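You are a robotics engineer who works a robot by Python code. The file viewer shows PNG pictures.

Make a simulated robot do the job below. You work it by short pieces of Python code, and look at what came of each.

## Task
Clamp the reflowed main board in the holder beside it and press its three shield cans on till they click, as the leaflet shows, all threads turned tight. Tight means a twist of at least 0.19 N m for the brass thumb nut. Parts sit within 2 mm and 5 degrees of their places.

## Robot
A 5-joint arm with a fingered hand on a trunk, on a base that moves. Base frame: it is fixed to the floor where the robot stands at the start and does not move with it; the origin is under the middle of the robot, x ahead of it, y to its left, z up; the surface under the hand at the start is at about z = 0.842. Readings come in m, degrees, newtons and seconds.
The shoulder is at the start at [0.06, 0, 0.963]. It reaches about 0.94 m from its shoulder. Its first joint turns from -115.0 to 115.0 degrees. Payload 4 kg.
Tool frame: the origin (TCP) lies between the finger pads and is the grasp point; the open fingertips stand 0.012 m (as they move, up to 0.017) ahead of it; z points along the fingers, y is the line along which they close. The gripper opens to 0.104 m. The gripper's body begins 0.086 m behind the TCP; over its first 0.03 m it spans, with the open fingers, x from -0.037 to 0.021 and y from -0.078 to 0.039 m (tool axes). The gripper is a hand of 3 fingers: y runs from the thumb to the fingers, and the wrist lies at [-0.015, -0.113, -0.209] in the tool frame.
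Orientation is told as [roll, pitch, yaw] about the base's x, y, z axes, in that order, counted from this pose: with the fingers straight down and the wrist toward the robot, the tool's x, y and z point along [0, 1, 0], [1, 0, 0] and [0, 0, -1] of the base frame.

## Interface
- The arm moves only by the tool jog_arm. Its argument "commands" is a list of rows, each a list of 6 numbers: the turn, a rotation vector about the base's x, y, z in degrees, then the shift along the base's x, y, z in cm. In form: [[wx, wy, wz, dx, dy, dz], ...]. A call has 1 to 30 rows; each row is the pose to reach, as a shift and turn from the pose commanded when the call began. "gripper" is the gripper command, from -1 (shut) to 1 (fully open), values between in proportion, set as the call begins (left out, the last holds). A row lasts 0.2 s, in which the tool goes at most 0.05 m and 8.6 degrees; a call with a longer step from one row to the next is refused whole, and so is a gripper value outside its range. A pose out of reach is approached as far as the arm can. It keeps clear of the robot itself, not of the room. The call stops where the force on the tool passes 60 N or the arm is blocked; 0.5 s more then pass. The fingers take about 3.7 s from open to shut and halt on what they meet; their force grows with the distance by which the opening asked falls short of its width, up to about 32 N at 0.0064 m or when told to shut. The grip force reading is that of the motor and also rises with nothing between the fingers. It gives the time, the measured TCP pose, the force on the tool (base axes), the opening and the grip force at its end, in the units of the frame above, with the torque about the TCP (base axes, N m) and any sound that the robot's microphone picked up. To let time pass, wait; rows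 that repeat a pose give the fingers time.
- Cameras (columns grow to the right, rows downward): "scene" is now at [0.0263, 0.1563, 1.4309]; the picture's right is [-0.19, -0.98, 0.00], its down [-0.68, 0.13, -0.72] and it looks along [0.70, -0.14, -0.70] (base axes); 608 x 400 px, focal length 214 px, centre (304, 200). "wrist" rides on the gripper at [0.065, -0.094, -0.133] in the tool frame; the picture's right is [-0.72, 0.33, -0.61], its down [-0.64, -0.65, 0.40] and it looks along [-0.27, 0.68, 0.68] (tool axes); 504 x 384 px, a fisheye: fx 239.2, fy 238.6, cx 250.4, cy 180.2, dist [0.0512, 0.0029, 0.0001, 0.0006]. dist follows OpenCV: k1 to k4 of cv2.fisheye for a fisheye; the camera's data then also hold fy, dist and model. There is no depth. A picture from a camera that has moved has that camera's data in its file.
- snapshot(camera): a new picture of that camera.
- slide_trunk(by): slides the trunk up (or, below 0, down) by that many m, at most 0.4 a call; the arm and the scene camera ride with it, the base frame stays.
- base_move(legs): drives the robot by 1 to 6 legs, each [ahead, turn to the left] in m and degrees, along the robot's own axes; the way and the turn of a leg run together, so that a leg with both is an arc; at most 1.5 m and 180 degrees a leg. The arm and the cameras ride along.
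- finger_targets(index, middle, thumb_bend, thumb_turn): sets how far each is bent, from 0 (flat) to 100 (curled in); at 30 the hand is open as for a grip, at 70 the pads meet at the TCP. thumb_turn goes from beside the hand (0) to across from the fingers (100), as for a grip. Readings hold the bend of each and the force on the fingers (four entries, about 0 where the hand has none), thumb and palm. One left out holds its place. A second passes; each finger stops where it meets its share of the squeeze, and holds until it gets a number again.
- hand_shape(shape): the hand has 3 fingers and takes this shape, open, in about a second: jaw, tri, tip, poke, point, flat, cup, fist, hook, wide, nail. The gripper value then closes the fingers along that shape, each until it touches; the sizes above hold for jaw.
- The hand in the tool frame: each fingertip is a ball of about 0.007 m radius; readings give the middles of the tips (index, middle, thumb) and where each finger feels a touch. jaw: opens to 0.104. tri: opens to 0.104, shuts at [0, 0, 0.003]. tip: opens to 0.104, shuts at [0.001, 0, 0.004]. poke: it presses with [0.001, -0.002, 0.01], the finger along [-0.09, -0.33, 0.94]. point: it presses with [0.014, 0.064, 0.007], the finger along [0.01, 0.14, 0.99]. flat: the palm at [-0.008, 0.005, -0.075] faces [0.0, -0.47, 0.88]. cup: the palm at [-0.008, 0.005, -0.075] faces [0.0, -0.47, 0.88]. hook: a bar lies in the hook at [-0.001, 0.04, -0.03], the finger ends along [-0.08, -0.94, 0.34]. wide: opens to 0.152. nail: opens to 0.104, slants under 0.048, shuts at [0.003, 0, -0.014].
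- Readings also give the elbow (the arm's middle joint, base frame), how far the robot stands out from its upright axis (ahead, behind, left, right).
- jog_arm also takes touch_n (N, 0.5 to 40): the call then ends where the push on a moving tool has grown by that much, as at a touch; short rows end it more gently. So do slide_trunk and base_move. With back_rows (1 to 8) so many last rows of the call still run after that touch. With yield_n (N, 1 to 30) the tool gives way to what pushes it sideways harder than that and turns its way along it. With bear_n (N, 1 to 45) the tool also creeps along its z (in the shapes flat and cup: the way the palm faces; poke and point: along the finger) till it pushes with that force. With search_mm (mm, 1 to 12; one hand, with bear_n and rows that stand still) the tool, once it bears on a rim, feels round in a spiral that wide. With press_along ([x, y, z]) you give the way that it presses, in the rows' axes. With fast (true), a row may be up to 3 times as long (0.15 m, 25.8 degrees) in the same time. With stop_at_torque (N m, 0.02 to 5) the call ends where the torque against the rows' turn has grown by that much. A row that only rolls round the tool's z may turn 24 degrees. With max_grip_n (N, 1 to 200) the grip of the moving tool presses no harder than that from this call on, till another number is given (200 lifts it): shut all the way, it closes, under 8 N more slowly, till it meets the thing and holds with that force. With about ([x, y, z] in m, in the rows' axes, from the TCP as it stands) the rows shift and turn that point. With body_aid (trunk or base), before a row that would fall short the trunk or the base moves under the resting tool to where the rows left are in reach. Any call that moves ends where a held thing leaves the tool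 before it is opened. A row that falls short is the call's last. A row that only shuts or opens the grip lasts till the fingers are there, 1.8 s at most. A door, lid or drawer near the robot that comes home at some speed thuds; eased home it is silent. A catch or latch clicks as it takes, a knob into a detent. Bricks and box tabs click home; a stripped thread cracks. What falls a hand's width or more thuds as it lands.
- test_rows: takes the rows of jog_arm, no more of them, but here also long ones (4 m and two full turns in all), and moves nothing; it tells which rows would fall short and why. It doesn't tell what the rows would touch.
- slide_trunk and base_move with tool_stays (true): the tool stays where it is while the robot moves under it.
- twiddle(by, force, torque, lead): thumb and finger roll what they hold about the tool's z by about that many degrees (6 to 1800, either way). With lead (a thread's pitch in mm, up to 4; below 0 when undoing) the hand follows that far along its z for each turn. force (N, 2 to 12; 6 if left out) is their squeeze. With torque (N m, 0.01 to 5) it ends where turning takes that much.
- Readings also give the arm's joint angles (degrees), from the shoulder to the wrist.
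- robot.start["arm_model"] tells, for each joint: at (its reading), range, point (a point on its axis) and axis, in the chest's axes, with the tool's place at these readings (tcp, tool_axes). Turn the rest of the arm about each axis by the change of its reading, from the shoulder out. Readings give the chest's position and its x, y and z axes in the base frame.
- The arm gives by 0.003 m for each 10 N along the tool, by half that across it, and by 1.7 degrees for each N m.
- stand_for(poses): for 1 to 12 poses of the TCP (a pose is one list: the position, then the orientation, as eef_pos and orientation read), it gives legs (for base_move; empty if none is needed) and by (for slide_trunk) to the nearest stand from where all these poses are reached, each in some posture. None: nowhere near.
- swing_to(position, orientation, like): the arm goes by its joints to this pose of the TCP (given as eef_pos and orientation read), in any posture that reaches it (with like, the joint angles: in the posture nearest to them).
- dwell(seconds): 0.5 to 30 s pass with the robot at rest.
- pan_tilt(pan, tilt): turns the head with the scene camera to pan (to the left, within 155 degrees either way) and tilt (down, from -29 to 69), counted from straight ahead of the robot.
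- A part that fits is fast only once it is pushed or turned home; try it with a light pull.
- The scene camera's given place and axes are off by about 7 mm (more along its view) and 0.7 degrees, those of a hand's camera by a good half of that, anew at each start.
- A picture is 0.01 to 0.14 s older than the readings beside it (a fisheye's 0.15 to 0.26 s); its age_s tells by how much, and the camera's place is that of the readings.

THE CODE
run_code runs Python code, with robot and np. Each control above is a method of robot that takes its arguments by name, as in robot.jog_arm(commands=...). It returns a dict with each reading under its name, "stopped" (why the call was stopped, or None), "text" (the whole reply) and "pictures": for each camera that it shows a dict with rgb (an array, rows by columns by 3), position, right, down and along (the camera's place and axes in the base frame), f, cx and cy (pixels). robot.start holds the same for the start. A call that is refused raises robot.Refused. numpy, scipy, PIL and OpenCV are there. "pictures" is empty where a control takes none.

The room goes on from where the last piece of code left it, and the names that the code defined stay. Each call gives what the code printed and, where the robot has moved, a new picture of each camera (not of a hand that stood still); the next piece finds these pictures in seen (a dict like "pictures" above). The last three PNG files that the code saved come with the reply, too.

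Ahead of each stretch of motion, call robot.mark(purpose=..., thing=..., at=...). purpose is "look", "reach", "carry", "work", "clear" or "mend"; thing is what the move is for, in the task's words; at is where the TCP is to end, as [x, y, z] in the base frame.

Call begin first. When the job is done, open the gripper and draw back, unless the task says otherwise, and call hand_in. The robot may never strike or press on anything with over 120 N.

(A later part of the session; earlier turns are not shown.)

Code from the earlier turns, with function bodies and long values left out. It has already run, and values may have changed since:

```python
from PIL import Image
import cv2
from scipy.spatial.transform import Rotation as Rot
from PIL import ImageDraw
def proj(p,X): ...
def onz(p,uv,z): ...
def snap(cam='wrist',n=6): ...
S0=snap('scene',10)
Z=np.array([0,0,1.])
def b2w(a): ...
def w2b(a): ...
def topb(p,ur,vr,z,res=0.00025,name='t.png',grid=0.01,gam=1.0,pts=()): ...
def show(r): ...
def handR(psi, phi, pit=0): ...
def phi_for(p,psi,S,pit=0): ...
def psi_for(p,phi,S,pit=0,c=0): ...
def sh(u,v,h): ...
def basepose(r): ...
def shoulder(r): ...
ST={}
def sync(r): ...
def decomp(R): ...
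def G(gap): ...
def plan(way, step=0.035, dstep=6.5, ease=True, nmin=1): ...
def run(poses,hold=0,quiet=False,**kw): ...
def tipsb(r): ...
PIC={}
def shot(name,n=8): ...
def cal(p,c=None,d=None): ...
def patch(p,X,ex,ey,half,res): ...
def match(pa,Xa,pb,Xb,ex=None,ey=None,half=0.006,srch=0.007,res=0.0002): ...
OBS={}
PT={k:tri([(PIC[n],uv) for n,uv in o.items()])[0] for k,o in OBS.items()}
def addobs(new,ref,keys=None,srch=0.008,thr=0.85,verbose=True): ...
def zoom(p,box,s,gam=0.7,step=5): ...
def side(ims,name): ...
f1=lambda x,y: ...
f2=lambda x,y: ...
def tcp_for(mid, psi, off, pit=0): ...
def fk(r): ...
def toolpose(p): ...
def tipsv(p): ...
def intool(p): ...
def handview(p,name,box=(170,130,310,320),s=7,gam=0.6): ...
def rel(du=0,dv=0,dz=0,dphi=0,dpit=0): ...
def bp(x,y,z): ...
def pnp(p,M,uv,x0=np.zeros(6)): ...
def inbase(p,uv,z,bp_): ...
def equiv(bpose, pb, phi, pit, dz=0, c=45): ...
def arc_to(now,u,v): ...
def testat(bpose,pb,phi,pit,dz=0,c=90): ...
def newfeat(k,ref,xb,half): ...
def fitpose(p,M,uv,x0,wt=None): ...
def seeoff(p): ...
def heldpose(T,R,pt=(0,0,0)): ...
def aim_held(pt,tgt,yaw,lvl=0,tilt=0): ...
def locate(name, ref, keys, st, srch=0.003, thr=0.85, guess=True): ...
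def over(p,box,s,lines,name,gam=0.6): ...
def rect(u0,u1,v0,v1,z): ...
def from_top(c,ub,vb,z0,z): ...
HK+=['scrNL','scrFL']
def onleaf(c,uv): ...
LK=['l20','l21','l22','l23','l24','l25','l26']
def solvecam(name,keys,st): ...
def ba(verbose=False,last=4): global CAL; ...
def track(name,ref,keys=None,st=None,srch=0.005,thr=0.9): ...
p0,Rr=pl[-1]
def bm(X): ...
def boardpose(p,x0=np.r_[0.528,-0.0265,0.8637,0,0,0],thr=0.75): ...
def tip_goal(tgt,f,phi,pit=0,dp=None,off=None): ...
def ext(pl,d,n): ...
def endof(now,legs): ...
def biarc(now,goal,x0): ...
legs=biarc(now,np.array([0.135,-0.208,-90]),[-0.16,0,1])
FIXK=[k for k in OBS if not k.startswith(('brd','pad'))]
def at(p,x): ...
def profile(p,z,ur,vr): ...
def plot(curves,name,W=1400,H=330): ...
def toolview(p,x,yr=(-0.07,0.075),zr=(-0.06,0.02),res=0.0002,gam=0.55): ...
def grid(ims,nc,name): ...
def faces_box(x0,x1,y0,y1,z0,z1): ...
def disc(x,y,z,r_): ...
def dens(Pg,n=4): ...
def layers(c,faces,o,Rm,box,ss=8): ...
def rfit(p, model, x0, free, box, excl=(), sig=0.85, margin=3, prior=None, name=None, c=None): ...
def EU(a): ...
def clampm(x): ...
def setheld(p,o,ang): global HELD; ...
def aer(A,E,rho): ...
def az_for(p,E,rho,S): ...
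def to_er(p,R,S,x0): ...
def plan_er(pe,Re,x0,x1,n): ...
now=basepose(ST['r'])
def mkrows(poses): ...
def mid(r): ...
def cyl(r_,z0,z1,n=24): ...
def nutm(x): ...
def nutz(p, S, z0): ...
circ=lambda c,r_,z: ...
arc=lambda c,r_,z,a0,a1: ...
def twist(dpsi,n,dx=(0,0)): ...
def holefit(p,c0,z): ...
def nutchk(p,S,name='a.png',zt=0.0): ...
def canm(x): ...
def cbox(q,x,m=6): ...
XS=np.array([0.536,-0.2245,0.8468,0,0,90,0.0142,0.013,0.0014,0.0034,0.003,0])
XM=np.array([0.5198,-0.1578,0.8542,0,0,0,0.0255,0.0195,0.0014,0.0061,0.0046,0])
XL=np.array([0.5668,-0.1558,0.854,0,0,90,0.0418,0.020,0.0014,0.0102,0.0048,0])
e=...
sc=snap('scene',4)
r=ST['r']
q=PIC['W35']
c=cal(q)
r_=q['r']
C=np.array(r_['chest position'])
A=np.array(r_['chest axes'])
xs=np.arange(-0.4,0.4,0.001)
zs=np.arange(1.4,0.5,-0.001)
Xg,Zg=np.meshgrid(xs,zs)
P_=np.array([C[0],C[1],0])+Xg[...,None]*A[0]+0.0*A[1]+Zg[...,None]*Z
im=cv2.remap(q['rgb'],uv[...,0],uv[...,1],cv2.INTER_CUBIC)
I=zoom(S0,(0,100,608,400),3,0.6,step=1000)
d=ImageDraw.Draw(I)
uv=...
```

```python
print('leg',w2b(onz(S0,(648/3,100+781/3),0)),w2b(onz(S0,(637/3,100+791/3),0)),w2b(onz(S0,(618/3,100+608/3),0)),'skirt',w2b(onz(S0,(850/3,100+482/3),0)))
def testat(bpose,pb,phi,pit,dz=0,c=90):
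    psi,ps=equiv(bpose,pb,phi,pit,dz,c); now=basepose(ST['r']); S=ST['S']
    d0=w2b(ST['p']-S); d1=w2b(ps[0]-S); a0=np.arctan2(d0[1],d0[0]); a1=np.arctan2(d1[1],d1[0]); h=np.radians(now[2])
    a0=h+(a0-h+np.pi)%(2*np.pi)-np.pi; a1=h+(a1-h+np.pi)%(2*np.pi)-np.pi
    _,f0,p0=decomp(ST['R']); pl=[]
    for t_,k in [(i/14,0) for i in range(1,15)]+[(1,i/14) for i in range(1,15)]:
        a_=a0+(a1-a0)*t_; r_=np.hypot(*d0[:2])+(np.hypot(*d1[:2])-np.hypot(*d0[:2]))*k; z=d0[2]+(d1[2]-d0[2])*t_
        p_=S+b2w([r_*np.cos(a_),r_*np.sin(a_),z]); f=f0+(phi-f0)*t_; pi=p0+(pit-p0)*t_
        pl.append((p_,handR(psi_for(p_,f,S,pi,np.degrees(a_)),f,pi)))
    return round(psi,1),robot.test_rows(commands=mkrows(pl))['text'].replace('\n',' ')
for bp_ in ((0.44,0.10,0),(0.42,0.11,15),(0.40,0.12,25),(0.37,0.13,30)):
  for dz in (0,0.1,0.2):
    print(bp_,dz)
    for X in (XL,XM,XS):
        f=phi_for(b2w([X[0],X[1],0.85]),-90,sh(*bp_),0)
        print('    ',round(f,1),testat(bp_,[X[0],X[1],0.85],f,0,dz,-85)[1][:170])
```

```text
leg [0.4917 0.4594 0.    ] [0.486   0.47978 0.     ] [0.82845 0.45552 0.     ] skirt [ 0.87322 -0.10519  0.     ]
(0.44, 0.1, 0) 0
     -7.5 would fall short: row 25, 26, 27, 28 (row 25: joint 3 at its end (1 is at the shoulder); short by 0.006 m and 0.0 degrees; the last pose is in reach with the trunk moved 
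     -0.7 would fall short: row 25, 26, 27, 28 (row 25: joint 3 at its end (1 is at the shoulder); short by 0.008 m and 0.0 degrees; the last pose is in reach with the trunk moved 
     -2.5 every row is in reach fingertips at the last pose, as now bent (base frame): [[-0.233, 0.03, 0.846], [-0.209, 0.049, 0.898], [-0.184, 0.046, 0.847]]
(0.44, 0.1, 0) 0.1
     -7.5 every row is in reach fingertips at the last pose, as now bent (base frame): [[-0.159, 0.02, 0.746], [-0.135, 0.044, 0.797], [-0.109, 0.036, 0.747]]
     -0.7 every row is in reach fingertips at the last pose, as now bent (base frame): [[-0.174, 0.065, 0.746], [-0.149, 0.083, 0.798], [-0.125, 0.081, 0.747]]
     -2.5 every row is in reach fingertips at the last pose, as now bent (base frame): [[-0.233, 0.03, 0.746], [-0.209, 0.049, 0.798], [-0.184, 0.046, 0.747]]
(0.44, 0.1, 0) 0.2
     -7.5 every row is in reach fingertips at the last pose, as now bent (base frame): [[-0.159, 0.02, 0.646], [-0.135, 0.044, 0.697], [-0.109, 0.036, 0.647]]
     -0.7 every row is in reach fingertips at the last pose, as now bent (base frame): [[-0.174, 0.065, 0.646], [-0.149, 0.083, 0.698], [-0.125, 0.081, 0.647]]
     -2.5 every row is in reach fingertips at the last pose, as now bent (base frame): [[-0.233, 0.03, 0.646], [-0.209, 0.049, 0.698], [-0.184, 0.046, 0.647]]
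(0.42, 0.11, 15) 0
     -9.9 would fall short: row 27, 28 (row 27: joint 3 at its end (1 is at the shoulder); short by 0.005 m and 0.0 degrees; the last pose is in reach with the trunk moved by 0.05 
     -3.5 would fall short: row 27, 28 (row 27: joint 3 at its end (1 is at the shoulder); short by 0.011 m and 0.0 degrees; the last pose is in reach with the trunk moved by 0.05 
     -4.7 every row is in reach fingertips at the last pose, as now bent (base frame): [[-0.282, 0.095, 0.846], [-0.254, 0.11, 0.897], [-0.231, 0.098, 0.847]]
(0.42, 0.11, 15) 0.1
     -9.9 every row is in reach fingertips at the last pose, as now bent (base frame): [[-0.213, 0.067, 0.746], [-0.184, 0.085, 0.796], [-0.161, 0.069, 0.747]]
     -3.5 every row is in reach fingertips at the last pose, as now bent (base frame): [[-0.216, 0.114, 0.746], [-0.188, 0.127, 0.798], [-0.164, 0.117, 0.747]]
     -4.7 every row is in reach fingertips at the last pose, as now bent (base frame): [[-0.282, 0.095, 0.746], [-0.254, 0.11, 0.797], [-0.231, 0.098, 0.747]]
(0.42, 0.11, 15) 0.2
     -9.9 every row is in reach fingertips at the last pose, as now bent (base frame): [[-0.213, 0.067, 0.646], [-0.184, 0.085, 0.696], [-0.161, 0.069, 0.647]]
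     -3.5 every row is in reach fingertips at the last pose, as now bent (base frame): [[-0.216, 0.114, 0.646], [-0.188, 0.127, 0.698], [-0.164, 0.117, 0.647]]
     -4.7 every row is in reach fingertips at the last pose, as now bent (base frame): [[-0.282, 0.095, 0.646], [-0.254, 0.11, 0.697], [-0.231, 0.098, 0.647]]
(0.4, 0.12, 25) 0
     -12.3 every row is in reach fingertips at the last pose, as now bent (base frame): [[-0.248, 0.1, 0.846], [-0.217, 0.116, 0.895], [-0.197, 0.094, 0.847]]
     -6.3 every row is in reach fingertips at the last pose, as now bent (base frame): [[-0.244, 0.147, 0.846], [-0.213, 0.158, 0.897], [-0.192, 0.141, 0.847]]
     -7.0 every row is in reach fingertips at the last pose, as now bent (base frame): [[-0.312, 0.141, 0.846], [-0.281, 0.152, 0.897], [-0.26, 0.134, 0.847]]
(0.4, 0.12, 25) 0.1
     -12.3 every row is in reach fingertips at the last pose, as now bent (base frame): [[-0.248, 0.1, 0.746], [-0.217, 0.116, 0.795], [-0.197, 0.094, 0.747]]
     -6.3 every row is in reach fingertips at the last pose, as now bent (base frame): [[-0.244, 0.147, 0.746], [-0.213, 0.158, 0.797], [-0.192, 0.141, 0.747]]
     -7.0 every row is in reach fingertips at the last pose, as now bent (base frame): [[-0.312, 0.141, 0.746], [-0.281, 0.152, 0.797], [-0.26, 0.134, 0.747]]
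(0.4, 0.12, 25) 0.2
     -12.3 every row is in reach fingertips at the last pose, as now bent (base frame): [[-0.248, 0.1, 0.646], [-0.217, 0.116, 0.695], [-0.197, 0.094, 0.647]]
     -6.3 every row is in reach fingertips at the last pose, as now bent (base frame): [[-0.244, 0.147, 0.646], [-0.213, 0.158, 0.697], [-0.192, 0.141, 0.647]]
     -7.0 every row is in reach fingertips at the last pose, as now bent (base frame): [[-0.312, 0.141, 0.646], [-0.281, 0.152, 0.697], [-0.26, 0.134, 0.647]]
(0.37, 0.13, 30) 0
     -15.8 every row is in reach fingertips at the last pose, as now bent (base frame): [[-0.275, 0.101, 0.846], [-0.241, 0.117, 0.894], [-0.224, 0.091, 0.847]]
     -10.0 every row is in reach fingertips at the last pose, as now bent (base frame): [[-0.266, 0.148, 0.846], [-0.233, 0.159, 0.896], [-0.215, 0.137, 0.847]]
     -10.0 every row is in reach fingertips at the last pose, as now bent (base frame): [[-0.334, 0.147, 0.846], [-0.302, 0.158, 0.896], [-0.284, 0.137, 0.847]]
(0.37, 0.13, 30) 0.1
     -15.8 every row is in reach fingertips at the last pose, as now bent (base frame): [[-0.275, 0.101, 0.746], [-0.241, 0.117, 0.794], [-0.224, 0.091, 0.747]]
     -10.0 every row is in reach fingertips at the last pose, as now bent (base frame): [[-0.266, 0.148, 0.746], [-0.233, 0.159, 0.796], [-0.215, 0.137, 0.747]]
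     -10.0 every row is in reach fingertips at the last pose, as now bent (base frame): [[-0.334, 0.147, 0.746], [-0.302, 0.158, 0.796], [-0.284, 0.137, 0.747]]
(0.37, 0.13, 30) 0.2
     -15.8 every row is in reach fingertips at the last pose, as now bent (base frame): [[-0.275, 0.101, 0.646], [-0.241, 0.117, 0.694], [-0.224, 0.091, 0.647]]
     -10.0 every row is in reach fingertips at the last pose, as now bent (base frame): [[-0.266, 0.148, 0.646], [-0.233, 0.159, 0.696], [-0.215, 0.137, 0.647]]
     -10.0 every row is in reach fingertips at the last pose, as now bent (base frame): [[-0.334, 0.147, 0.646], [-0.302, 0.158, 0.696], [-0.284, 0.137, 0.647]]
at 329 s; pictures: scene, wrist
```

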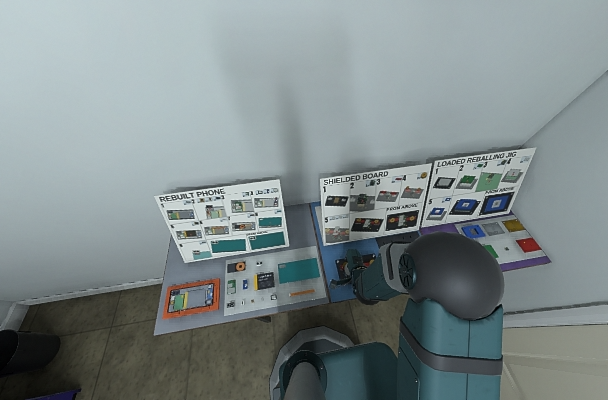

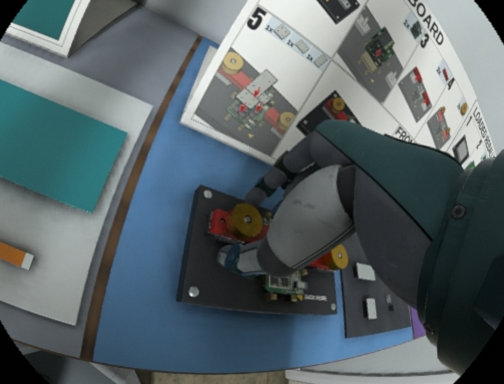

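```python
ims=[]
for n in ('W50','W51','W55'):
    ims.append(topb(cal(PIC[n]),(0.522,0.602),(-0.034,0.026),0.865,res=0.0001,name=None,gam=0.7,grid=0.005))
side(ims,'a.png')
print({k:w2b(PT[k]).round(4).tolist() for k in PT if k in HK}); print(HK,LK,FIXK)
```

```text
{'scrFR': [0.6007, -0.0767, 0.8555], 'scrNR': [0.521, -0.0775, 0.8553], 'tri': [0.5288, -0.0304, 0.8554], 'jack': [0.5288, -0.0438, 0.8554], 'here': [0.5287, -0.0603, 0.8554], 'padFL': [0.5876, 0.0133, 0.8627], 'padFR': [0.5875, -0.0208, 0.8627], 'padNL': [0.5336, 0.0133, 0.8627], 'blkR1': [0.556, -0.0434, 0.864], 'blkR2': [0.5737, -0.0435, 0.864], 'blkR3': [0.5738, -0.0754, 0.864], 'blkR4': [0.5559, -0.0756, 0.8641], 'blkL1': [0.5624, 0.0351, 0.8641], 'blkL2': [0.5814, 0.0353, 0.8641], 'scrNL': [0.5201, 0.0702, 0.856], 'scrFL': [0.6005, 0.0711, 0.8554]}
['scrFR', 'scrNR', 'tri', 'jack', 'here', 'padFL', 'padFR', 'padNL', 'blkR1', 'blkR2', 'blkR3', 'blkR4', 'blkL1', 'blkL2', 'scrNL', 'scrFL'] ['l20', 'l21', 'l22', 'l23', 'l24', 'l25', 'l26'] ['scrFR', 'scrNR', 'tri', 'jack', 'here', 'matNL', 'med', 'bigL', 'bigR', 'c1', 'c2', 'nut', 'small', 'l2', 'l3', 'l4', 'l6', 'l7', 'l8', 'l9', 'l10', 'l11', 'l12', 'l14', 'blkR1', 'blkR2', 'blkR3', 'blkR4', 'blkL1', 'blkL2', 'scrNL', 'scrFL', 'l20', 'l21', 'l22', 'l23', 'l24', 'l25', 'l26']
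at 329 s; pictures: a.png
```

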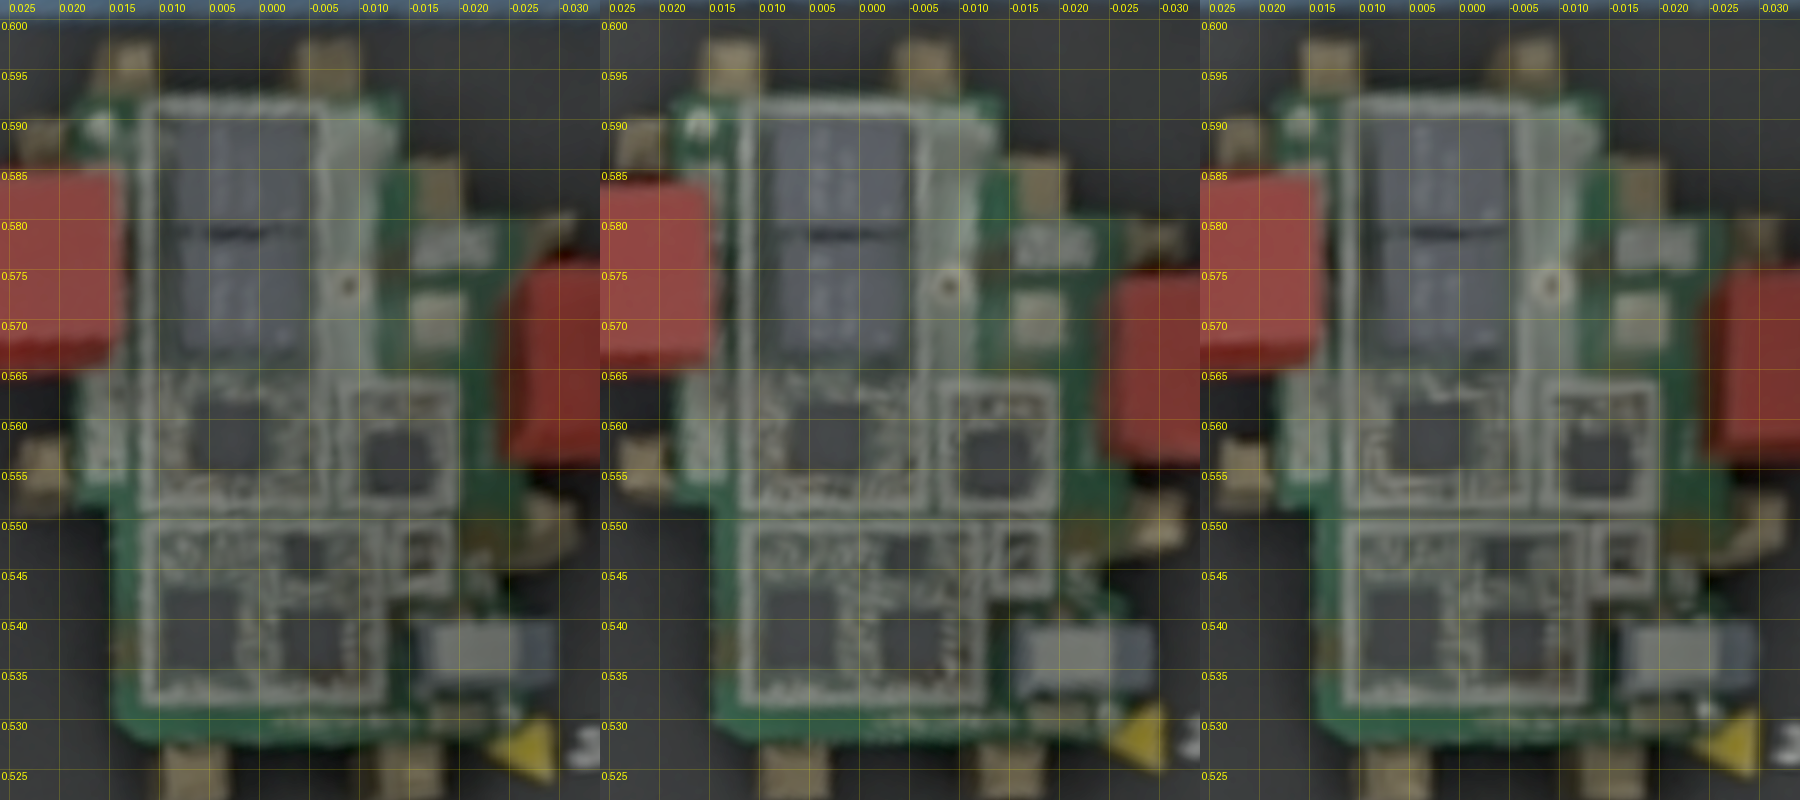

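```python
def samp(p,U,V,z):
    uv=proj(cal(p),b2w(np.stack([U,V,np.full_like(U,z)],-1))).astype(np.float32); return cv2.remap(p['rgbf'].mean(2),uv[...,0],uv[...,1],cv2.INTER_CUBIC)
def ridge(p,ax,c,rng,z=0.865,w=0.0009):
    a_=np.arange(c-w,c+w,0.00002); b_=np.linspace(*rng,30); A_,B_=np.meshgrid(a_,b_)
    s=(samp(p,A_,B_,z) if ax=='u' else samp(p,B_,A_,z)).mean(0); return a_[s.argmax()]
for n in ('W50','W51','W54','W55'):
    q=PIC[n]
    print(n,'L: left',[round(ridge(q,'v',0.0114,r_),4) for r_ in ((0.553,0.562),(0.582,0.590))],'right',[round(ridge(q,'v',-0.0065,r_),4) for r_ in ((0.553,0.562),(0.58,0.590))],'near',round(ridge(q,'u',0.5517,(-0.005,0.01)),4),'far',round(ridge(q,'u',0.5917,(-0.005,0.01)),4),
     '| M l,r',round(ridge(q,'v',0.0113,(0.534,0.548)),4),round(ridge(q,'v',-0.012,(0.534,0.548)),4),'n,f',round(ridge(q,'u',0.5321,(-0.01,0.01)),4),round(ridge(q,'u',0.5495,(-0.01,0.01)),4),
     '| S l,r',round(ridge(q,'v',-0.0085,(0.553,0.562)),4),round(ridge(q,'v',-0.0193,(0.553,0.562)),4),'n,f',round(ridge(q,'u',0.5516,(-0.018,-0.01)),4),round(ridge(q,'u',0.5634,(-0.018,-0.01)),4))
```

```text
W50 L: left [np.float64(0.0113), np.float64(0.0113)] right [np.float64(-0.0063), np.float64(-0.0065)] near 0.5518 far 0.5913 | M l,r 0.0112 -0.0116 n,f 0.5324 0.5496 | S l,r -0.0084 -0.0189 n,f 0.5516 0.5635
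W51 L: left [np.float64(0.0114), np.float64(0.0114)] right [np.float64(-0.0062), np.float64(-0.0064)] near 0.5516 far 0.5912 | M l,r 0.0114 -0.0116 n,f 0.5322 0.5494 | S l,r -0.0084 -0.019 n,f 0.5515 0.5634
W54 L: left [np.float64(0.0112), np.float64(0.0112)] right [np.float64(-0.0064), np.float64(-0.0067)] near 0.5519 far 0.5914 | M l,r 0.0111 -0.0118 n,f 0.5324 0.5496 | S l,r -0.0085 -0.0189 n,f 0.5516 0.5635
W55 L: left [np.float64(0.0111), np.float64(0.0111)] right [np.float64(-0.0064), np.float64(-0.0066)] near 0.5518 far 0.5913 | M l,r 0.0111 -0.012 n,f 0.5322 0.5494 | S l,r -0.0088 -0.019 n,f 0.5515 0.5633
at 329 s; pictures: none, as the robot has not moved
```

```python
FL=(0.5715,0.0024); FM=(0.5409,-0.0003); FS=(0.5575,-0.0137)
robot.mark(purpose='clear',thing='brass thumb nut',at=list(map(float,ST['p']+[0,0,0.14])))
r=robot.slide_trunk(by=0.14); sync(r); show(r)
def plan_pol(p1,phi,pit,n,rb=0.0,zlate=2.0):
    now=basepose(ST['r']); S=ST['S']; d0=w2b(ST['p']-S); d1=w2b(p1-S); h=np.radians(now[2])
    a0,a1=[h+(np.arctan2(d[1],d[0])-h+np.pi)%(2*np.pi)-np.pi for d in (d0,d1)]
    _,f0,p0=decomp(ST['R']); pl=[]; w_=np.r_[0.35,0.7,np.ones(n-5),0.75,0.45,0.2]
    for t_ in np.cumsum(w_)/w_.sum():
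        a_=a0+(a1-a0)*t_; r_=np.hypot(*d0[:2])+(np.hypot(*d1[:2])-np.hypot(*d0[:2]))*t_+rb*np.sin(np.pi*t_); z=d0[2]+(d1[2]-d0[2])*t_**zlate
        p_=S+b2w([r_*np.cos(a_),r_*np.sin(a_),z]); f=f0+(phi-f0)*t_; pi=p0+(pit-p0)*t_
        pl.append((p_,handR(psi_for(p_,f,S,pi,np.degrees(a_)),f,pi)))
    return pl
PST=(0.44,0.075,0)
f=phi_for(b2w([XL[0],XL[1],0.86]),-89.6,sh(*PST),0.6); psi,ps=equiv(PST,[XL[0],XL[1],0.905],f,0.6,0,-85); print(f,psi,w2b(ps[0]))
pl=plan_pol(ps[0],f,0.6,25); print(robot.test_rows(commands=mkrows(pl))['text']); print(np.array([w2b(x[0]) for x in pl])[::3])
```

```text
stop None t 331.4 tcp(b) [0.57013 0.05039 1.021  ] ori [4.9, -0.8, -3.0] F(b) [ 0.2 -0.3 -0.6] M [0.01, -0.01, -0.04]
 gap 0.0368 gf 0.1 bend [56.0, 93.0, 56.0, 100.0] ff [0.0, 0.0, 0.0, 0.0, 0.0, 0.0] tips [[-0.0005, 0.0255, 0.0041], [-0.0093, -0.0035, -0.0467], [0.0003, -0.0258, 0.003]]
 q [-76.4, 49.7, 0.0, 129.4, 0.0, -37.3, 8.0] chest(b) [0.13344 0.19352 1.3897 ] head -89.75 [0.0742, 0.2239, -73.0]
-8.01653948559556 -89.6 [-0.09681  0.06572  0.905  ]
would fall short: row 19, 20, 21, 22, 23, 24, 25 (row 19: the arm would meet the robot's body; short by 0.029 m and 6.0 degrees; another posture of the arm reaches the last pose; with body_aid the robot looks for a place from which the rows are in reach)
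fingertips at the last pose, as now bent (base frame): [[-0.135, 0.027, 0.903], [-0.112, 0.051, 0.952], [-0.086, 0.043, 0.903]]
[[ 0.5632   0.03305  1.02097]
 [ 0.4887  -0.08442  1.01886]
 [ 0.37354 -0.17312  1.01258]
 [ 0.24322 -0.21156  1.00215]
 [ 0.11726 -0.20086  0.98758]
 [ 0.01238 -0.14906  0.96887]
 [-0.05978 -0.06924  0.94601]
 [-0.09385  0.02293  0.91902]
 [-0.09681  0.06572  0.905  ]]
at 331 s; pictures: scene, wrist
```

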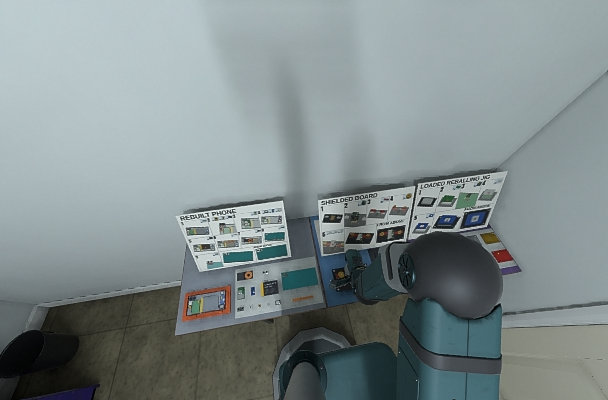

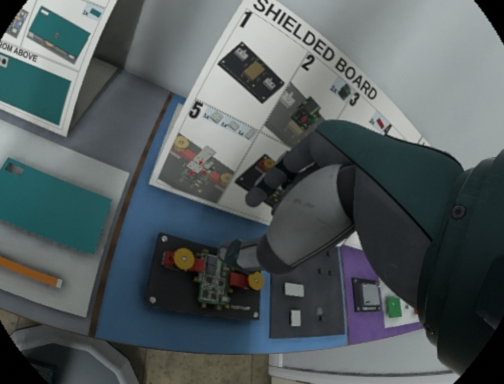

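```python
def minr(q0,z,phi=-8):
    now=basepose(ST['r']); a_=np.radians(now[2]-q0); S=ST['S']; P_=lambda r_:np.r_[(S+b2w([r_*np.cos(a_),r_*np.sin(a_),0]))[:2],z]
    pl=plan_pol(P_(0.36),phi,0.6,13); rs=np.arange(0.35,0.185,-0.01)
    pl+=[(P_(x),handR(psi_for(P_(x),phi,S,0.6,np.degrees(a_)),phi,0.6)) for x in rs]
    t=robot.test_rows(commands=mkrows(pl))['text']
    if t.startswith('every'): return '<0.19'
    import re; k=int(re.search(r'row (\d+)',t).group(1)); return ('%.2f'%(rs[k-14]+0.01) if k>13 else 'x')+('b' if 'body' in t.split(';')[0] else 'j')
for z in (0.92,0.89,0.86,0.83,0.80): print(z,[minr(q0,z) for q0 in (-10,15,40,60,75,90)])
```

```text
0.92 ['<0.19', '<0.19', '0.26b', '0.21b', '<0.19', '<0.19']
0.89 ['<0.19', '<0.19', '<0.19', '<0.19', '<0.19', '<0.19']
0.86 ['<0.19', '<0.19', '<0.19', '<0.19', '<0.19', '<0.19']
0.83 ['<0.19', '<0.19', '<0.19', '<0.19', '<0.19', '<0.19']
0.8 ['<0.19', '<0.19', '<0.19', '<0.19', '<0.19', '<0.19']
at 331 s; pictures: scene, wrist
```

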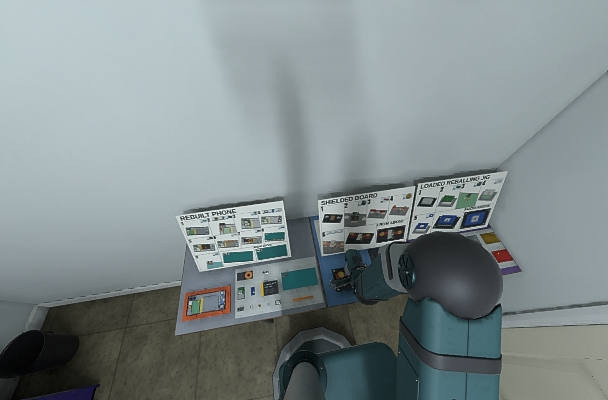

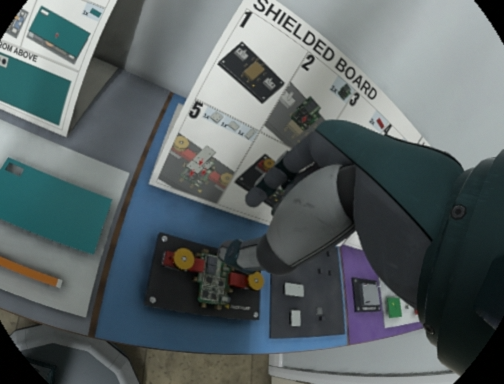

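```python
pl=plan_pol(ps[0],f,0.6,24,rb=0.01,zlate=0.75); t=robot.test_rows(commands=mkrows(pl))['text']; print(t[:100]); assert t.startswith('every')
robot.mark(purpose='reach',thing='large shield can',at=list(map(float,b2w([XL[0],XL[1],0.865]))))
r=run(pl,gripper=G(0.028))
now=basepose(r); a_=PST[2]-now[2]
Rr=(now[1]-PST[1])/(np.cos(np.radians(PST[2]))-np.cos(np.radians(now[2]))); l1=[float(Rr*np.radians(a_)),float(a_)]; e=endof(now,[l1]); legs=[l1,[float(PST[0]-0.005-e[0]),0.0]]; print(legs,endof(now,legs))
assert r['stopped'] is None
r=robot.base_move(legs=legs); sync(r); show(r); print(basepose(r))
p=shot('W68')
```

```text
every row is in reach
fingertips at the last pose, as now bent (base frame): [[-0.135, 0.027, 0.903]
Traceback (most recent call last):
  File "code131", line 3, in <module>
    r=run(pl,gripper=G(0.028))
  File "code11", line 29, in run
    r=robot.jog_arm(commands=mkrows(poses),**kw)
Refused: row 3 steps farther than a row can; nothing moved
at 331 s; pictures: scene, wrist
```

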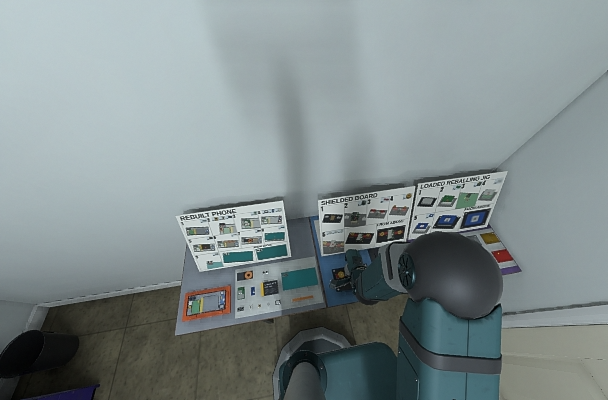

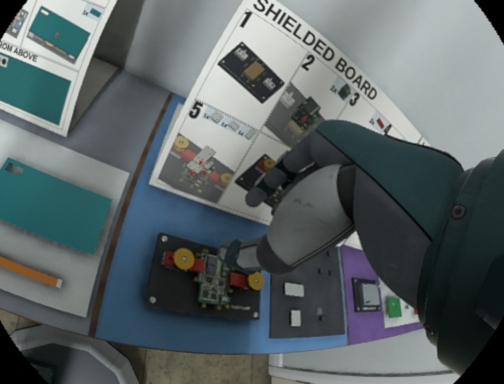

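```python
def steps(pl):
    L=[(ST['p'],ST['R'])]+list(pl); return max(np.linalg.norm(b[0]-a[0]) for a,b in zip(L,L[1:])),max(np.degrees(Rot.from_matrix(b[1]@a[1].T).magnitude()) for a,b in zip(L,L[1:]))
pl=plan_pol(ps[0],f,0.6,28,rb=0.01,zlate=0.75); t=robot.test_rows(commands=mkrows(pl))['text']; print(t[:30],steps(pl)); assert t.startswith('every')
r=run(pl,gripper=G(0.028))
now=basepose(r); a_=PST[2]-now[2]
Rr=(now[1]-PST[1])/(np.cos(np.radians(PST[2]))-np.cos(np.radians(now[2]))); l1=[float(Rr*np.radians(a_)),float(a_)]; e=endof(now,[l1]); legs=[l1,[float(PST[0]-0.005-e[0]),0.0]]; print(legs,endof(now,legs))
assert r['stopped'] is None
r=robot.base_move(legs=legs); sync(r); show(r); print(basepose(r))
p=shot('W68')
```

```text
every row is in reach
fingerti (np.float64(0.046462926671559435), np.float64(6.3632785155657485))
stop None t 337.3 tcp(b) [-0.09637  0.06577  0.9057 ] ori [8.2, -0.8, -162.6] F(b) [-0.1 -0.4 -0.1] M [0.01, 0.01, -0.04]
 gap 0.0265 gf 0.1 bend [59.0, 93.0, 59.0, 100.0] ff [0.0, 0.0, 0.0, 0.0, 0.1, 0.0] tips [[0.0007, 0.021, 0.0041], [-0.0093, -0.0035, -0.0467], [0.0001, -0.0222, 0.0031]]
 q [79.1, 84.3, 0.0, 140.8, 0.0, -83.6, 13.3] chest(b) [0.13299 0.19376 1.3897 ] head -89.75 [0.0742, 0.2239, -72.9]
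   joints allow a turn about the tool's z of : [0.0, 0.0]
 aim [-0.09681  0.06572  0.905  ] [-179.35   -8.02    0.6 ] is [-179.3   -8.2    0.8]
[[0.18684331771134813, 89.74722655971485], [0.18273083524581263, 0.0]] [0.435 0.075 0.   ]
stop None t 343.1 tcp(b) [ 0.56098 -0.15515  0.9057 ] ori [8.1, -0.7, -73.2] F(b) [ 0.2 -0.9  0. ] M [-0.01, 0.01, -0.01]
 gap 0.0265 gf 0.1 bend [59.0, 93.0, 59.0, 100.0] ff [0.0, 0.1, 0.0, 0.1, 0.1, 0.1] tips [[0.0007, 0.021, 0.0041], [-0.0093, -0.0035, -0.0467], [0.0001, -0.0222, 0.0031]]
 q [79.3, 84.3, 0.0, 140.8, 0.0, -83.5, 13.0] chest(b) [0.43546 0.07514 1.3911 ] head -0.25 [0.3949, 0.1992, 16.4]
[ 0.43546  0.07514 -0.24773]
at 343 s; pictures: scene, wrist
```

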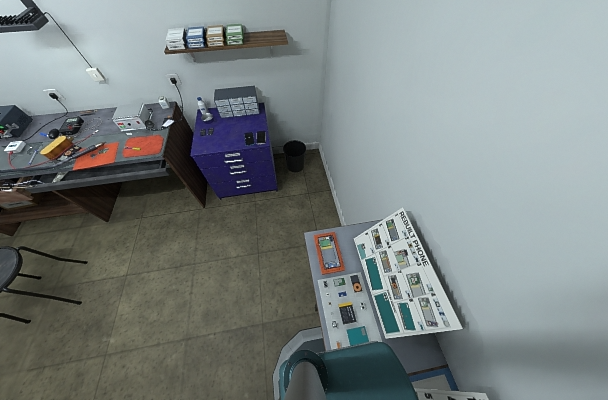

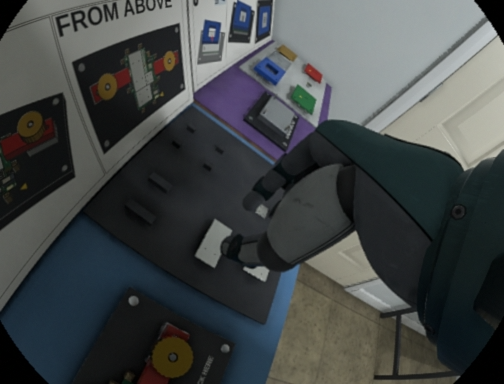

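```python
p['delta']=np.zeros(6); p['st']=7
keys=['scrFR','scrNR','here','bigL','bigR','l3','l4','l6','l7','matNL']
print({k:[n for n in OBS[k] if n in ('W1','W2','W42','W56','W50')] for k in keys})
for ref in ('W2','W56'):
    addobs('W68',ref,keys=keys+['l2','l8','l9','l10','l11','l12','l14'],srch=0.008,thr=0.8)
ks,e=solvecam('W68',list(OBS),7); print(ks,e.round(1).tolist()); seeoff(p); print(tipsv(p))
def canl(x,col):
    F,o,Rm=canm(x); P_=w2b(F[4][0]@Rm.T+o); return [(np.r_[P_,P_[:1]],col)]+[([w2b(f[0].mean(0)@Rm.T+o)]*2,col) for f in F[5:]]
over(p,(170,170,300,300),7,canl(XL,'cyan')+canl(XM,'lime')+canl(XS,'yellow'),'a.png')
```

```text
{'scrFR': ['W1', 'W2', 'W42'], 'scrNR': ['W1', 'W2', 'W50'], 'here': ['W1', 'W2'], 'bigL': ['W1', 'W2', 'W42', 'W56'], 'bigR': ['W1', 'W2', 'W42', 'W56'], 'l3': ['W1', 'W2', 'W42'], 'l4': ['W1', 'W2', 'W42', 'W56'], 'l6': ['W1', 'W42', 'W56'], 'l7': ['W1', 'W2', 'W42', 'W56'], 'matNL': ['W1', 'W2']}
scrFR 0.88 [-3.7 -1.   0. ] | scrNR 0.83 [-3.9 -1.4  0. ] | here 0.95 [-3.8 -0.5  0. ] | bigL 0.98 [-3.7 -0.6  0. ] | bigR 0.9 [-3.3 -1.3  0. ] | l3 0.97 [-1.9 -1.4 -3.4] | l4 1.0 [-2.  -2.3 -3.6] | l7 0.99 [-2.3 -3.4 -4. ] | matNL 0.97 [-3.7 -0.7  0. ] | l2 0.97 [-1.6 -2.  -2.8] | l14 0.99 [-1.4 -2.7 -2.5] | 
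bigL 0.97 [-3.7 -0.6  0. ] | bigR 0.89 [-3.3 -1.2  0. ] | l4 1.0 [-2.  -2.1 -3.5] | l6 0.96 [-1.6 -4.  -2.8] | l7 1.0 [-2.3 -3.7 -4.1] | 
['scrFR', 'scrNR', 'here', 'matNL', 'bigL', 'bigR', 'l2', 'l3', 'l4', 'l6', 'l7', 'l14'] [[0.0, 0.1], [-0.3, 0.5], [0.1, -0.5], [-0.0, -0.2], [0.2, -0.0], [0.4, 0.6], [-0.1, -0.2], [0.1, -0.3], [-0.0, -0.1], [-0.2, 0.3], [-0.3, -0.4], [0.0, 0.3]]
map-aim [ 5.2 -0.1  1.1] [ 0.01  0.14 -0.07]
[[ 0.56745 -0.17633  0.90309]
 [ 0.5505  -0.15125  0.95171]
 [ 0.5667  -0.13312  0.90347]]
at 343 s; pictures: a.png
```

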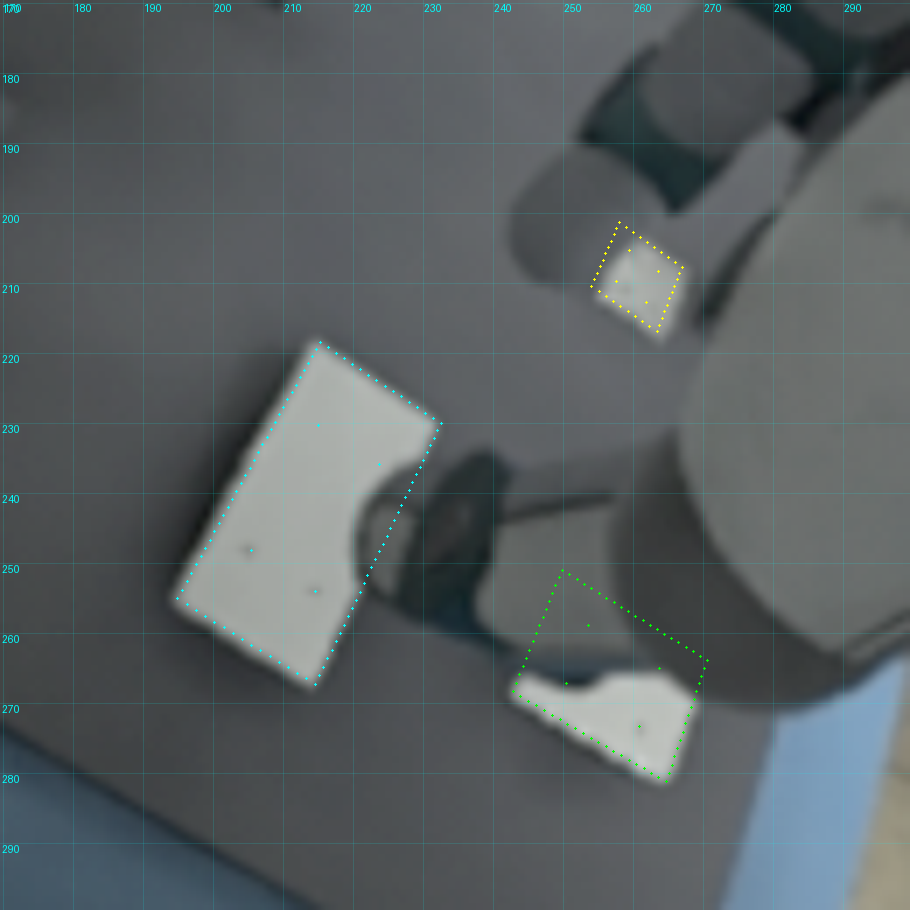

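```python
XS=np.array([0.5345,-0.2241,0.8468,0,0,90.4,0.014,0.0129,0.0014,0.0033,0.00305,0])
XM=np.array([0.5193,-0.1577,0.8542,0,0,0.3,0.0255,0.0194,0.0014,0.0062,0.00467,0])
XL=np.array([0.5672,-0.1555,0.854,0,0,90.3,0.0418,0.020,0.0014,0.0103,0.0048,0])
OFFC=np.array([0.0003,-0.0015,0.011])
g=tcp_for(np.array([XL[0],XL[1],0.8595])-w2b(ST['dp']),-89.7,OFFC,0.6); print(g)
r=run(plan([g],step=0.012),hold=1)
p=shot('W69'); track('W69','W68',None,7); print(tipsv(p),at(p,OFFC)-XL[:3])
side([over(p,(180,170,290,290),7,canl(XL,'cyan'),None),handview(p,None,box=(180,170,290,290),s=7)],'a.png')
```

```text
(np.float64(0.5602267325332881), np.float64(-0.15675681942207315), np.float64(0.8692781283379082), -7.7340147102730645, 0.6)
stop None t 344.5 tcp(b) [ 0.56051 -0.15845  0.8705 ] ori [8.0, -0.7, -73.3] F(b) [-0.4  0.1  0.2] M [-0.01, 0.01, 0.03]
 gap 0.0265 gf 0.1 bend [59.0, 93.0, 59.0, 100.0] ff [0.1, 0.0, 0.0, 0.0, 0.0, 0.1] tips [[0.0007, 0.021, 0.0041], [-0.0093, -0.0035, -0.0467], [0.0001, -0.0222, 0.0031]]
 q [79.4, 89.9, 0.0, 134.4, 0.0, -82.7, 12.9] chest(b) [0.43563 0.07571 1.3899 ] head -0.25 [0.3949, 0.1992, 16.4]
   joints allow a turn about the tool's z of : [0.0, 0.0]
 aim [ 0.56023 -0.15676  0.86928] [-89.7   -7.73   0.6 ] is [-90.   -8.    0.7]
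W69 9 rms 0.27 delta [2.6 1.2 2. ] [0.1  0.   0.07]
map-aim [ 5.3 -0.1  2.8] [-0.02 -0.31 -0.14]
[[ 0.56686 -0.17792  0.86836]
 [ 0.54978 -0.15293  0.91699]
 [ 0.56601 -0.13471  0.86879]] [0.00017 0.00001 0.00722]
at 345 s; pictures: scene, wrist, a.png
```

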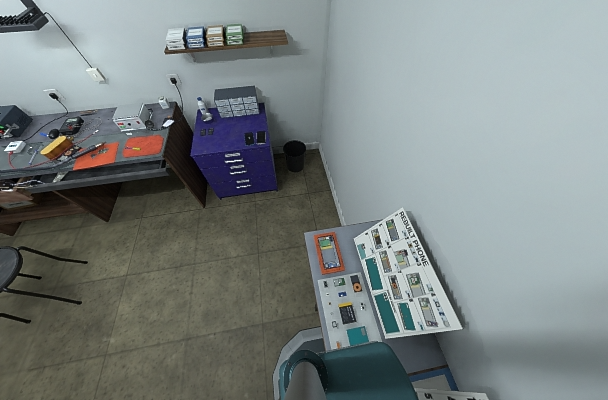

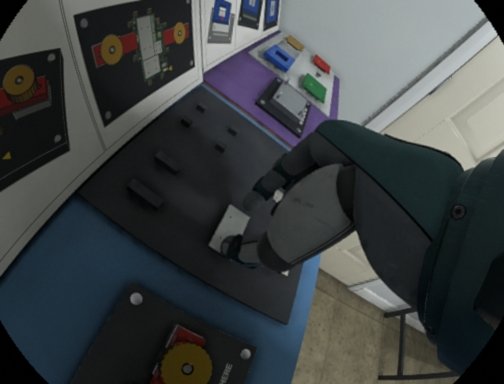

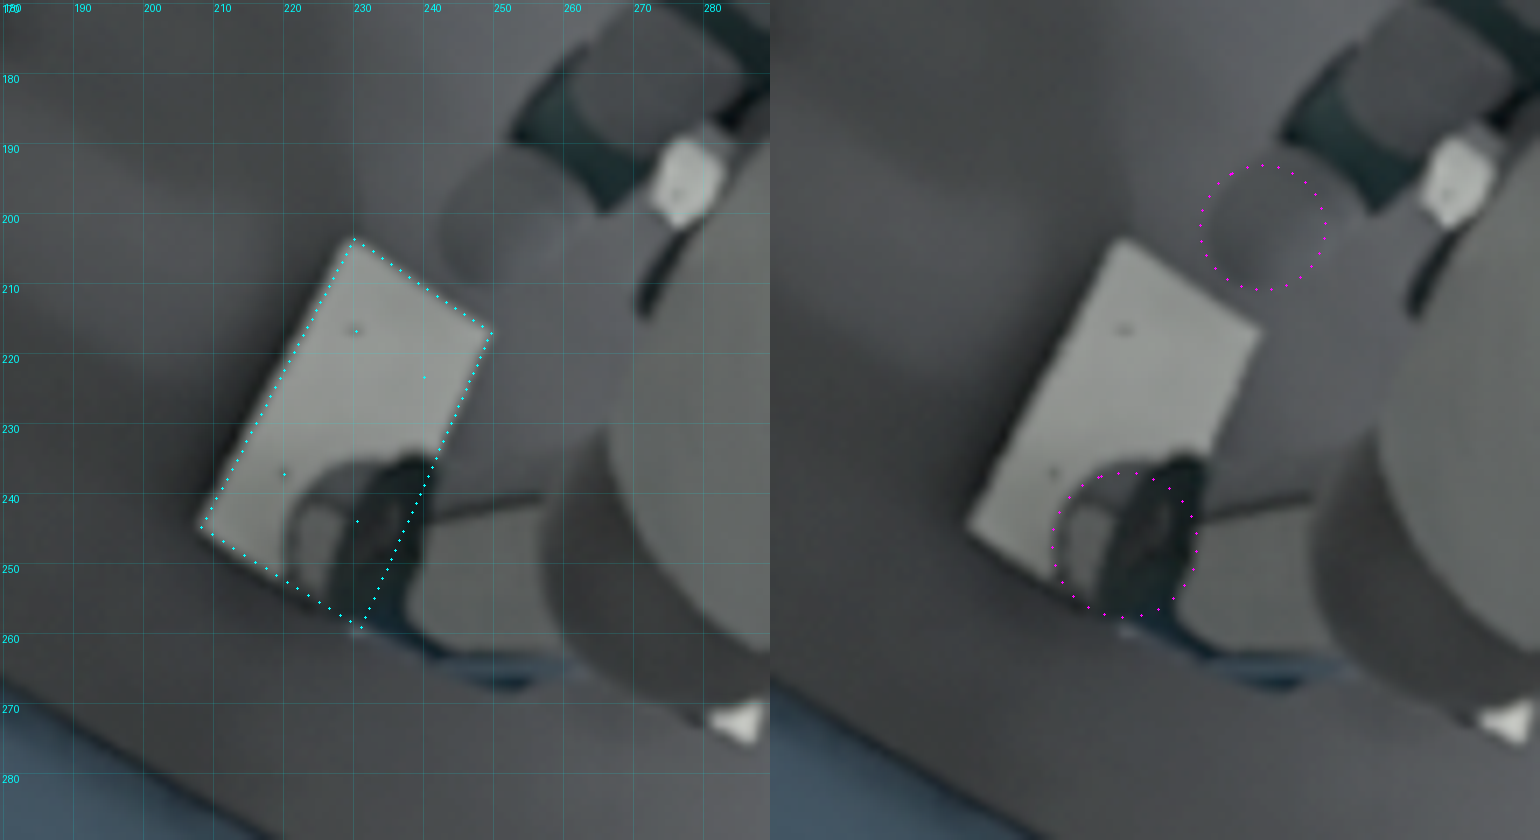

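```python
FB=np.array([-0.0008,0.0014,0.0018])  # true fingers minus model, tool frame
pl=ext(plan([rel(0.0005,0.0015,-0.0018)],ease=False),(0,0,-0.0013),3)
r=run(pl,hold=2,touch_n=2.5); print(r.get('touch'))
p=shot('W70'); track('W70','W69',None,7); print(tipsv(p),at(p,OFFC+FB)-XL[:3])
side([over(p,(180,170,290,290),7,canl(XL,'cyan'),None),handview(p,None,box=(180,170,290,290),s=7)],'a.png')
```

```text
(synced)
stop stopped in row 6: the force on the tool changed by as much as was asked; the commanded pose now lies on the row's line, as far along as the tool got t 346.2 tcp(b) [ 0.56233 -0.15691  0.8667 ] ori [7.8, -0.6, -72.9] F(b) [-0.9 -1.   1.6] M [0.0, -0.02, -0.02]
 gap 0.027 gf 0.1 bend [59.0, 93.0, 59.0, 100.0] ff [0.2, 0.1, 0.0, 0.1, 0.9, 0.0] tips [[0.0007, 0.021, 0.0041], [-0.0093, -0.0035, -0.0467], [0.0001, -0.0222, 0.0031]]
 q [79.3, 90.6, 0.0, 133.7, 0.0, -82.6, 12.6] chest(b) [0.43544 0.07577 1.3899 ] head -0.24 [0.3949, 0.1992, 16.4]
   mean force : [-0.68, -0.2, 2.71]
   touch : [None, None, [-0.0008, -0.0222, 0.0093]]
   joints allow a turn about the tool's z of : [0.0, 0.0]
   stopped in row 6 : the force on the tool changed by as much as was asked; the commanded pose now lies on the row's line, as far along as the tool got
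 aim [ 0.56073 -0.15526  0.86358] [-89.58  -7.73   0.6 ] is [-89.6  -7.8   0.6]
[None, None, [-0.0008, -0.0222, 0.0093]]
W70 9 rms 0.29 delta [3.6 0.9 0.5] [0.08 0.05 0.23]
map-aim [ 3.4  1.4 -0.7] [ 0.12 -0.07  0.17]
[[ 0.56715 -0.17656  0.86218]
 [ 0.55004 -0.15183  0.91093]
 [ 0.56599 -0.13337  0.86273]] [-0.00026 -0.00004 -0.00078]
at 346 s; pictures: scene, wrist, a.png
```

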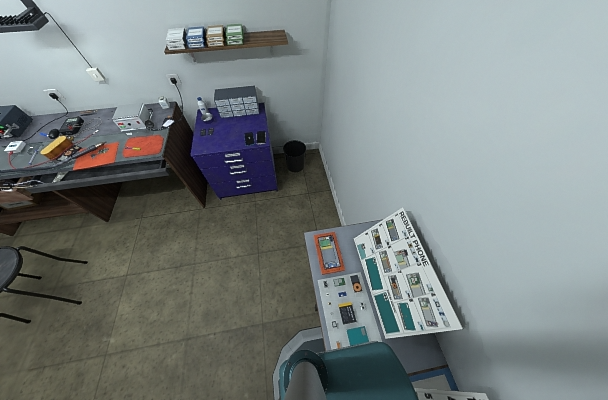

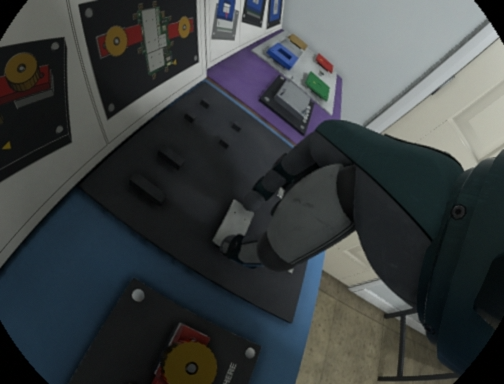

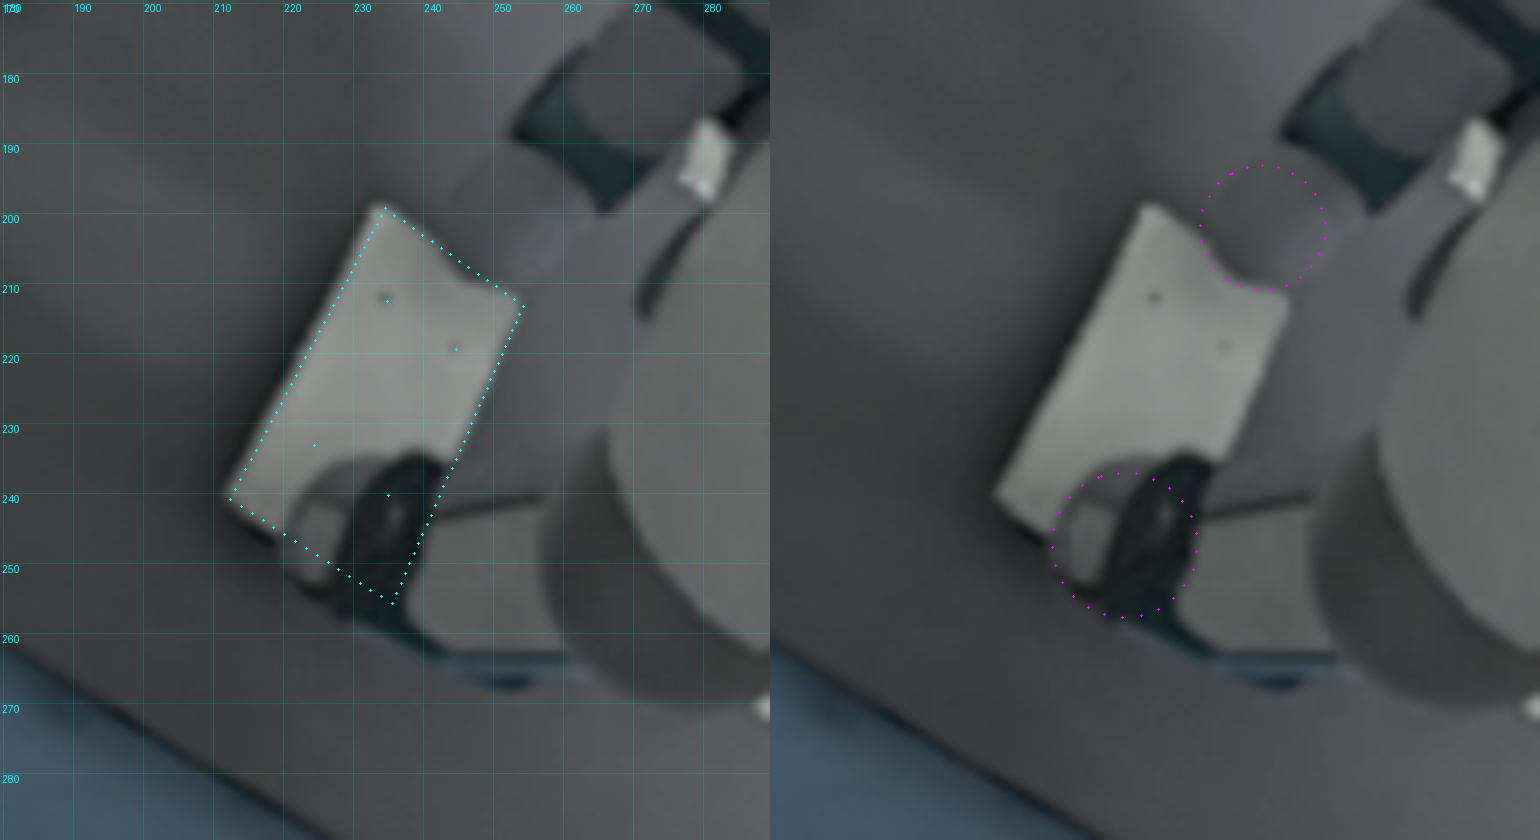

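```python
r=run([(ST['p'],ST['R'])],gripper=-1,max_grip_n=4.5); print(r.get('touch'))
p=shot('W71'); track('W71','W70',[k for k in OBS if not k.startswith('big')],7); print(tipsv(p))
side([over(p,(180,170,290,290),7,canl(XL,'cyan'),None),handview(p,None,box=(180,170,290,290),s=7)],'a.png')
```

```text
stop None t 347.4 tcp(b) [ 0.5622  -0.15698  0.8672 ] ori [7.8, -0.6, -72.9] F(b) [-0.5 -0.5  2.1] M [0.01, 0.01, 0.0]
 gap 0.0183 gf 4.5 bend [60.0, 96.0, 62.0, 100.0] ff [5.8, 0.0, 0.0, 0.0, 5.8, 0.0] tips [[0.0004, 0.0178, 0.0048], [-0.009, -0.0031, -0.0517], [-0.0001, -0.021, 0.0041]]
 q [79.3, 90.6, 0.0, 133.8, 0.0, -82.7, 12.6] chest(b) [0.43544 0.07577 1.3899 ] head -0.24 [0.3949, 0.1992, 16.4]
   mean force : [-0.29, -0.27, 2.56]
   touch : [[-0.0038, 0.0197, 0.0121], None, [-0.0047, -0.0218, 0.0109]]
   joints allow a turn about the tool's z of : [0.0, 0.0]
 aim [ 0.56233 -0.15691  0.8667 ] [-89.6  -7.8   0.6] is [-89.6  -7.8   0.6]
[[-0.0038, 0.0197, 0.0121], None, [-0.0047, -0.0218, 0.0109]]
W71 9 rms 0.28 delta [3.6 0.9 0.4] [0.08 0.04 0.23]
map-aim [ 3.3  1.4 -0.2] [ 0.06 -0.08  0.17]
[[ 0.56684 -0.17338  0.86194]
 [ 0.54957 -0.15214  0.91642]
 [ 0.56586 -0.13459  0.8622 ]]
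at 347 s; pictures: scene, wrist, a.png
```

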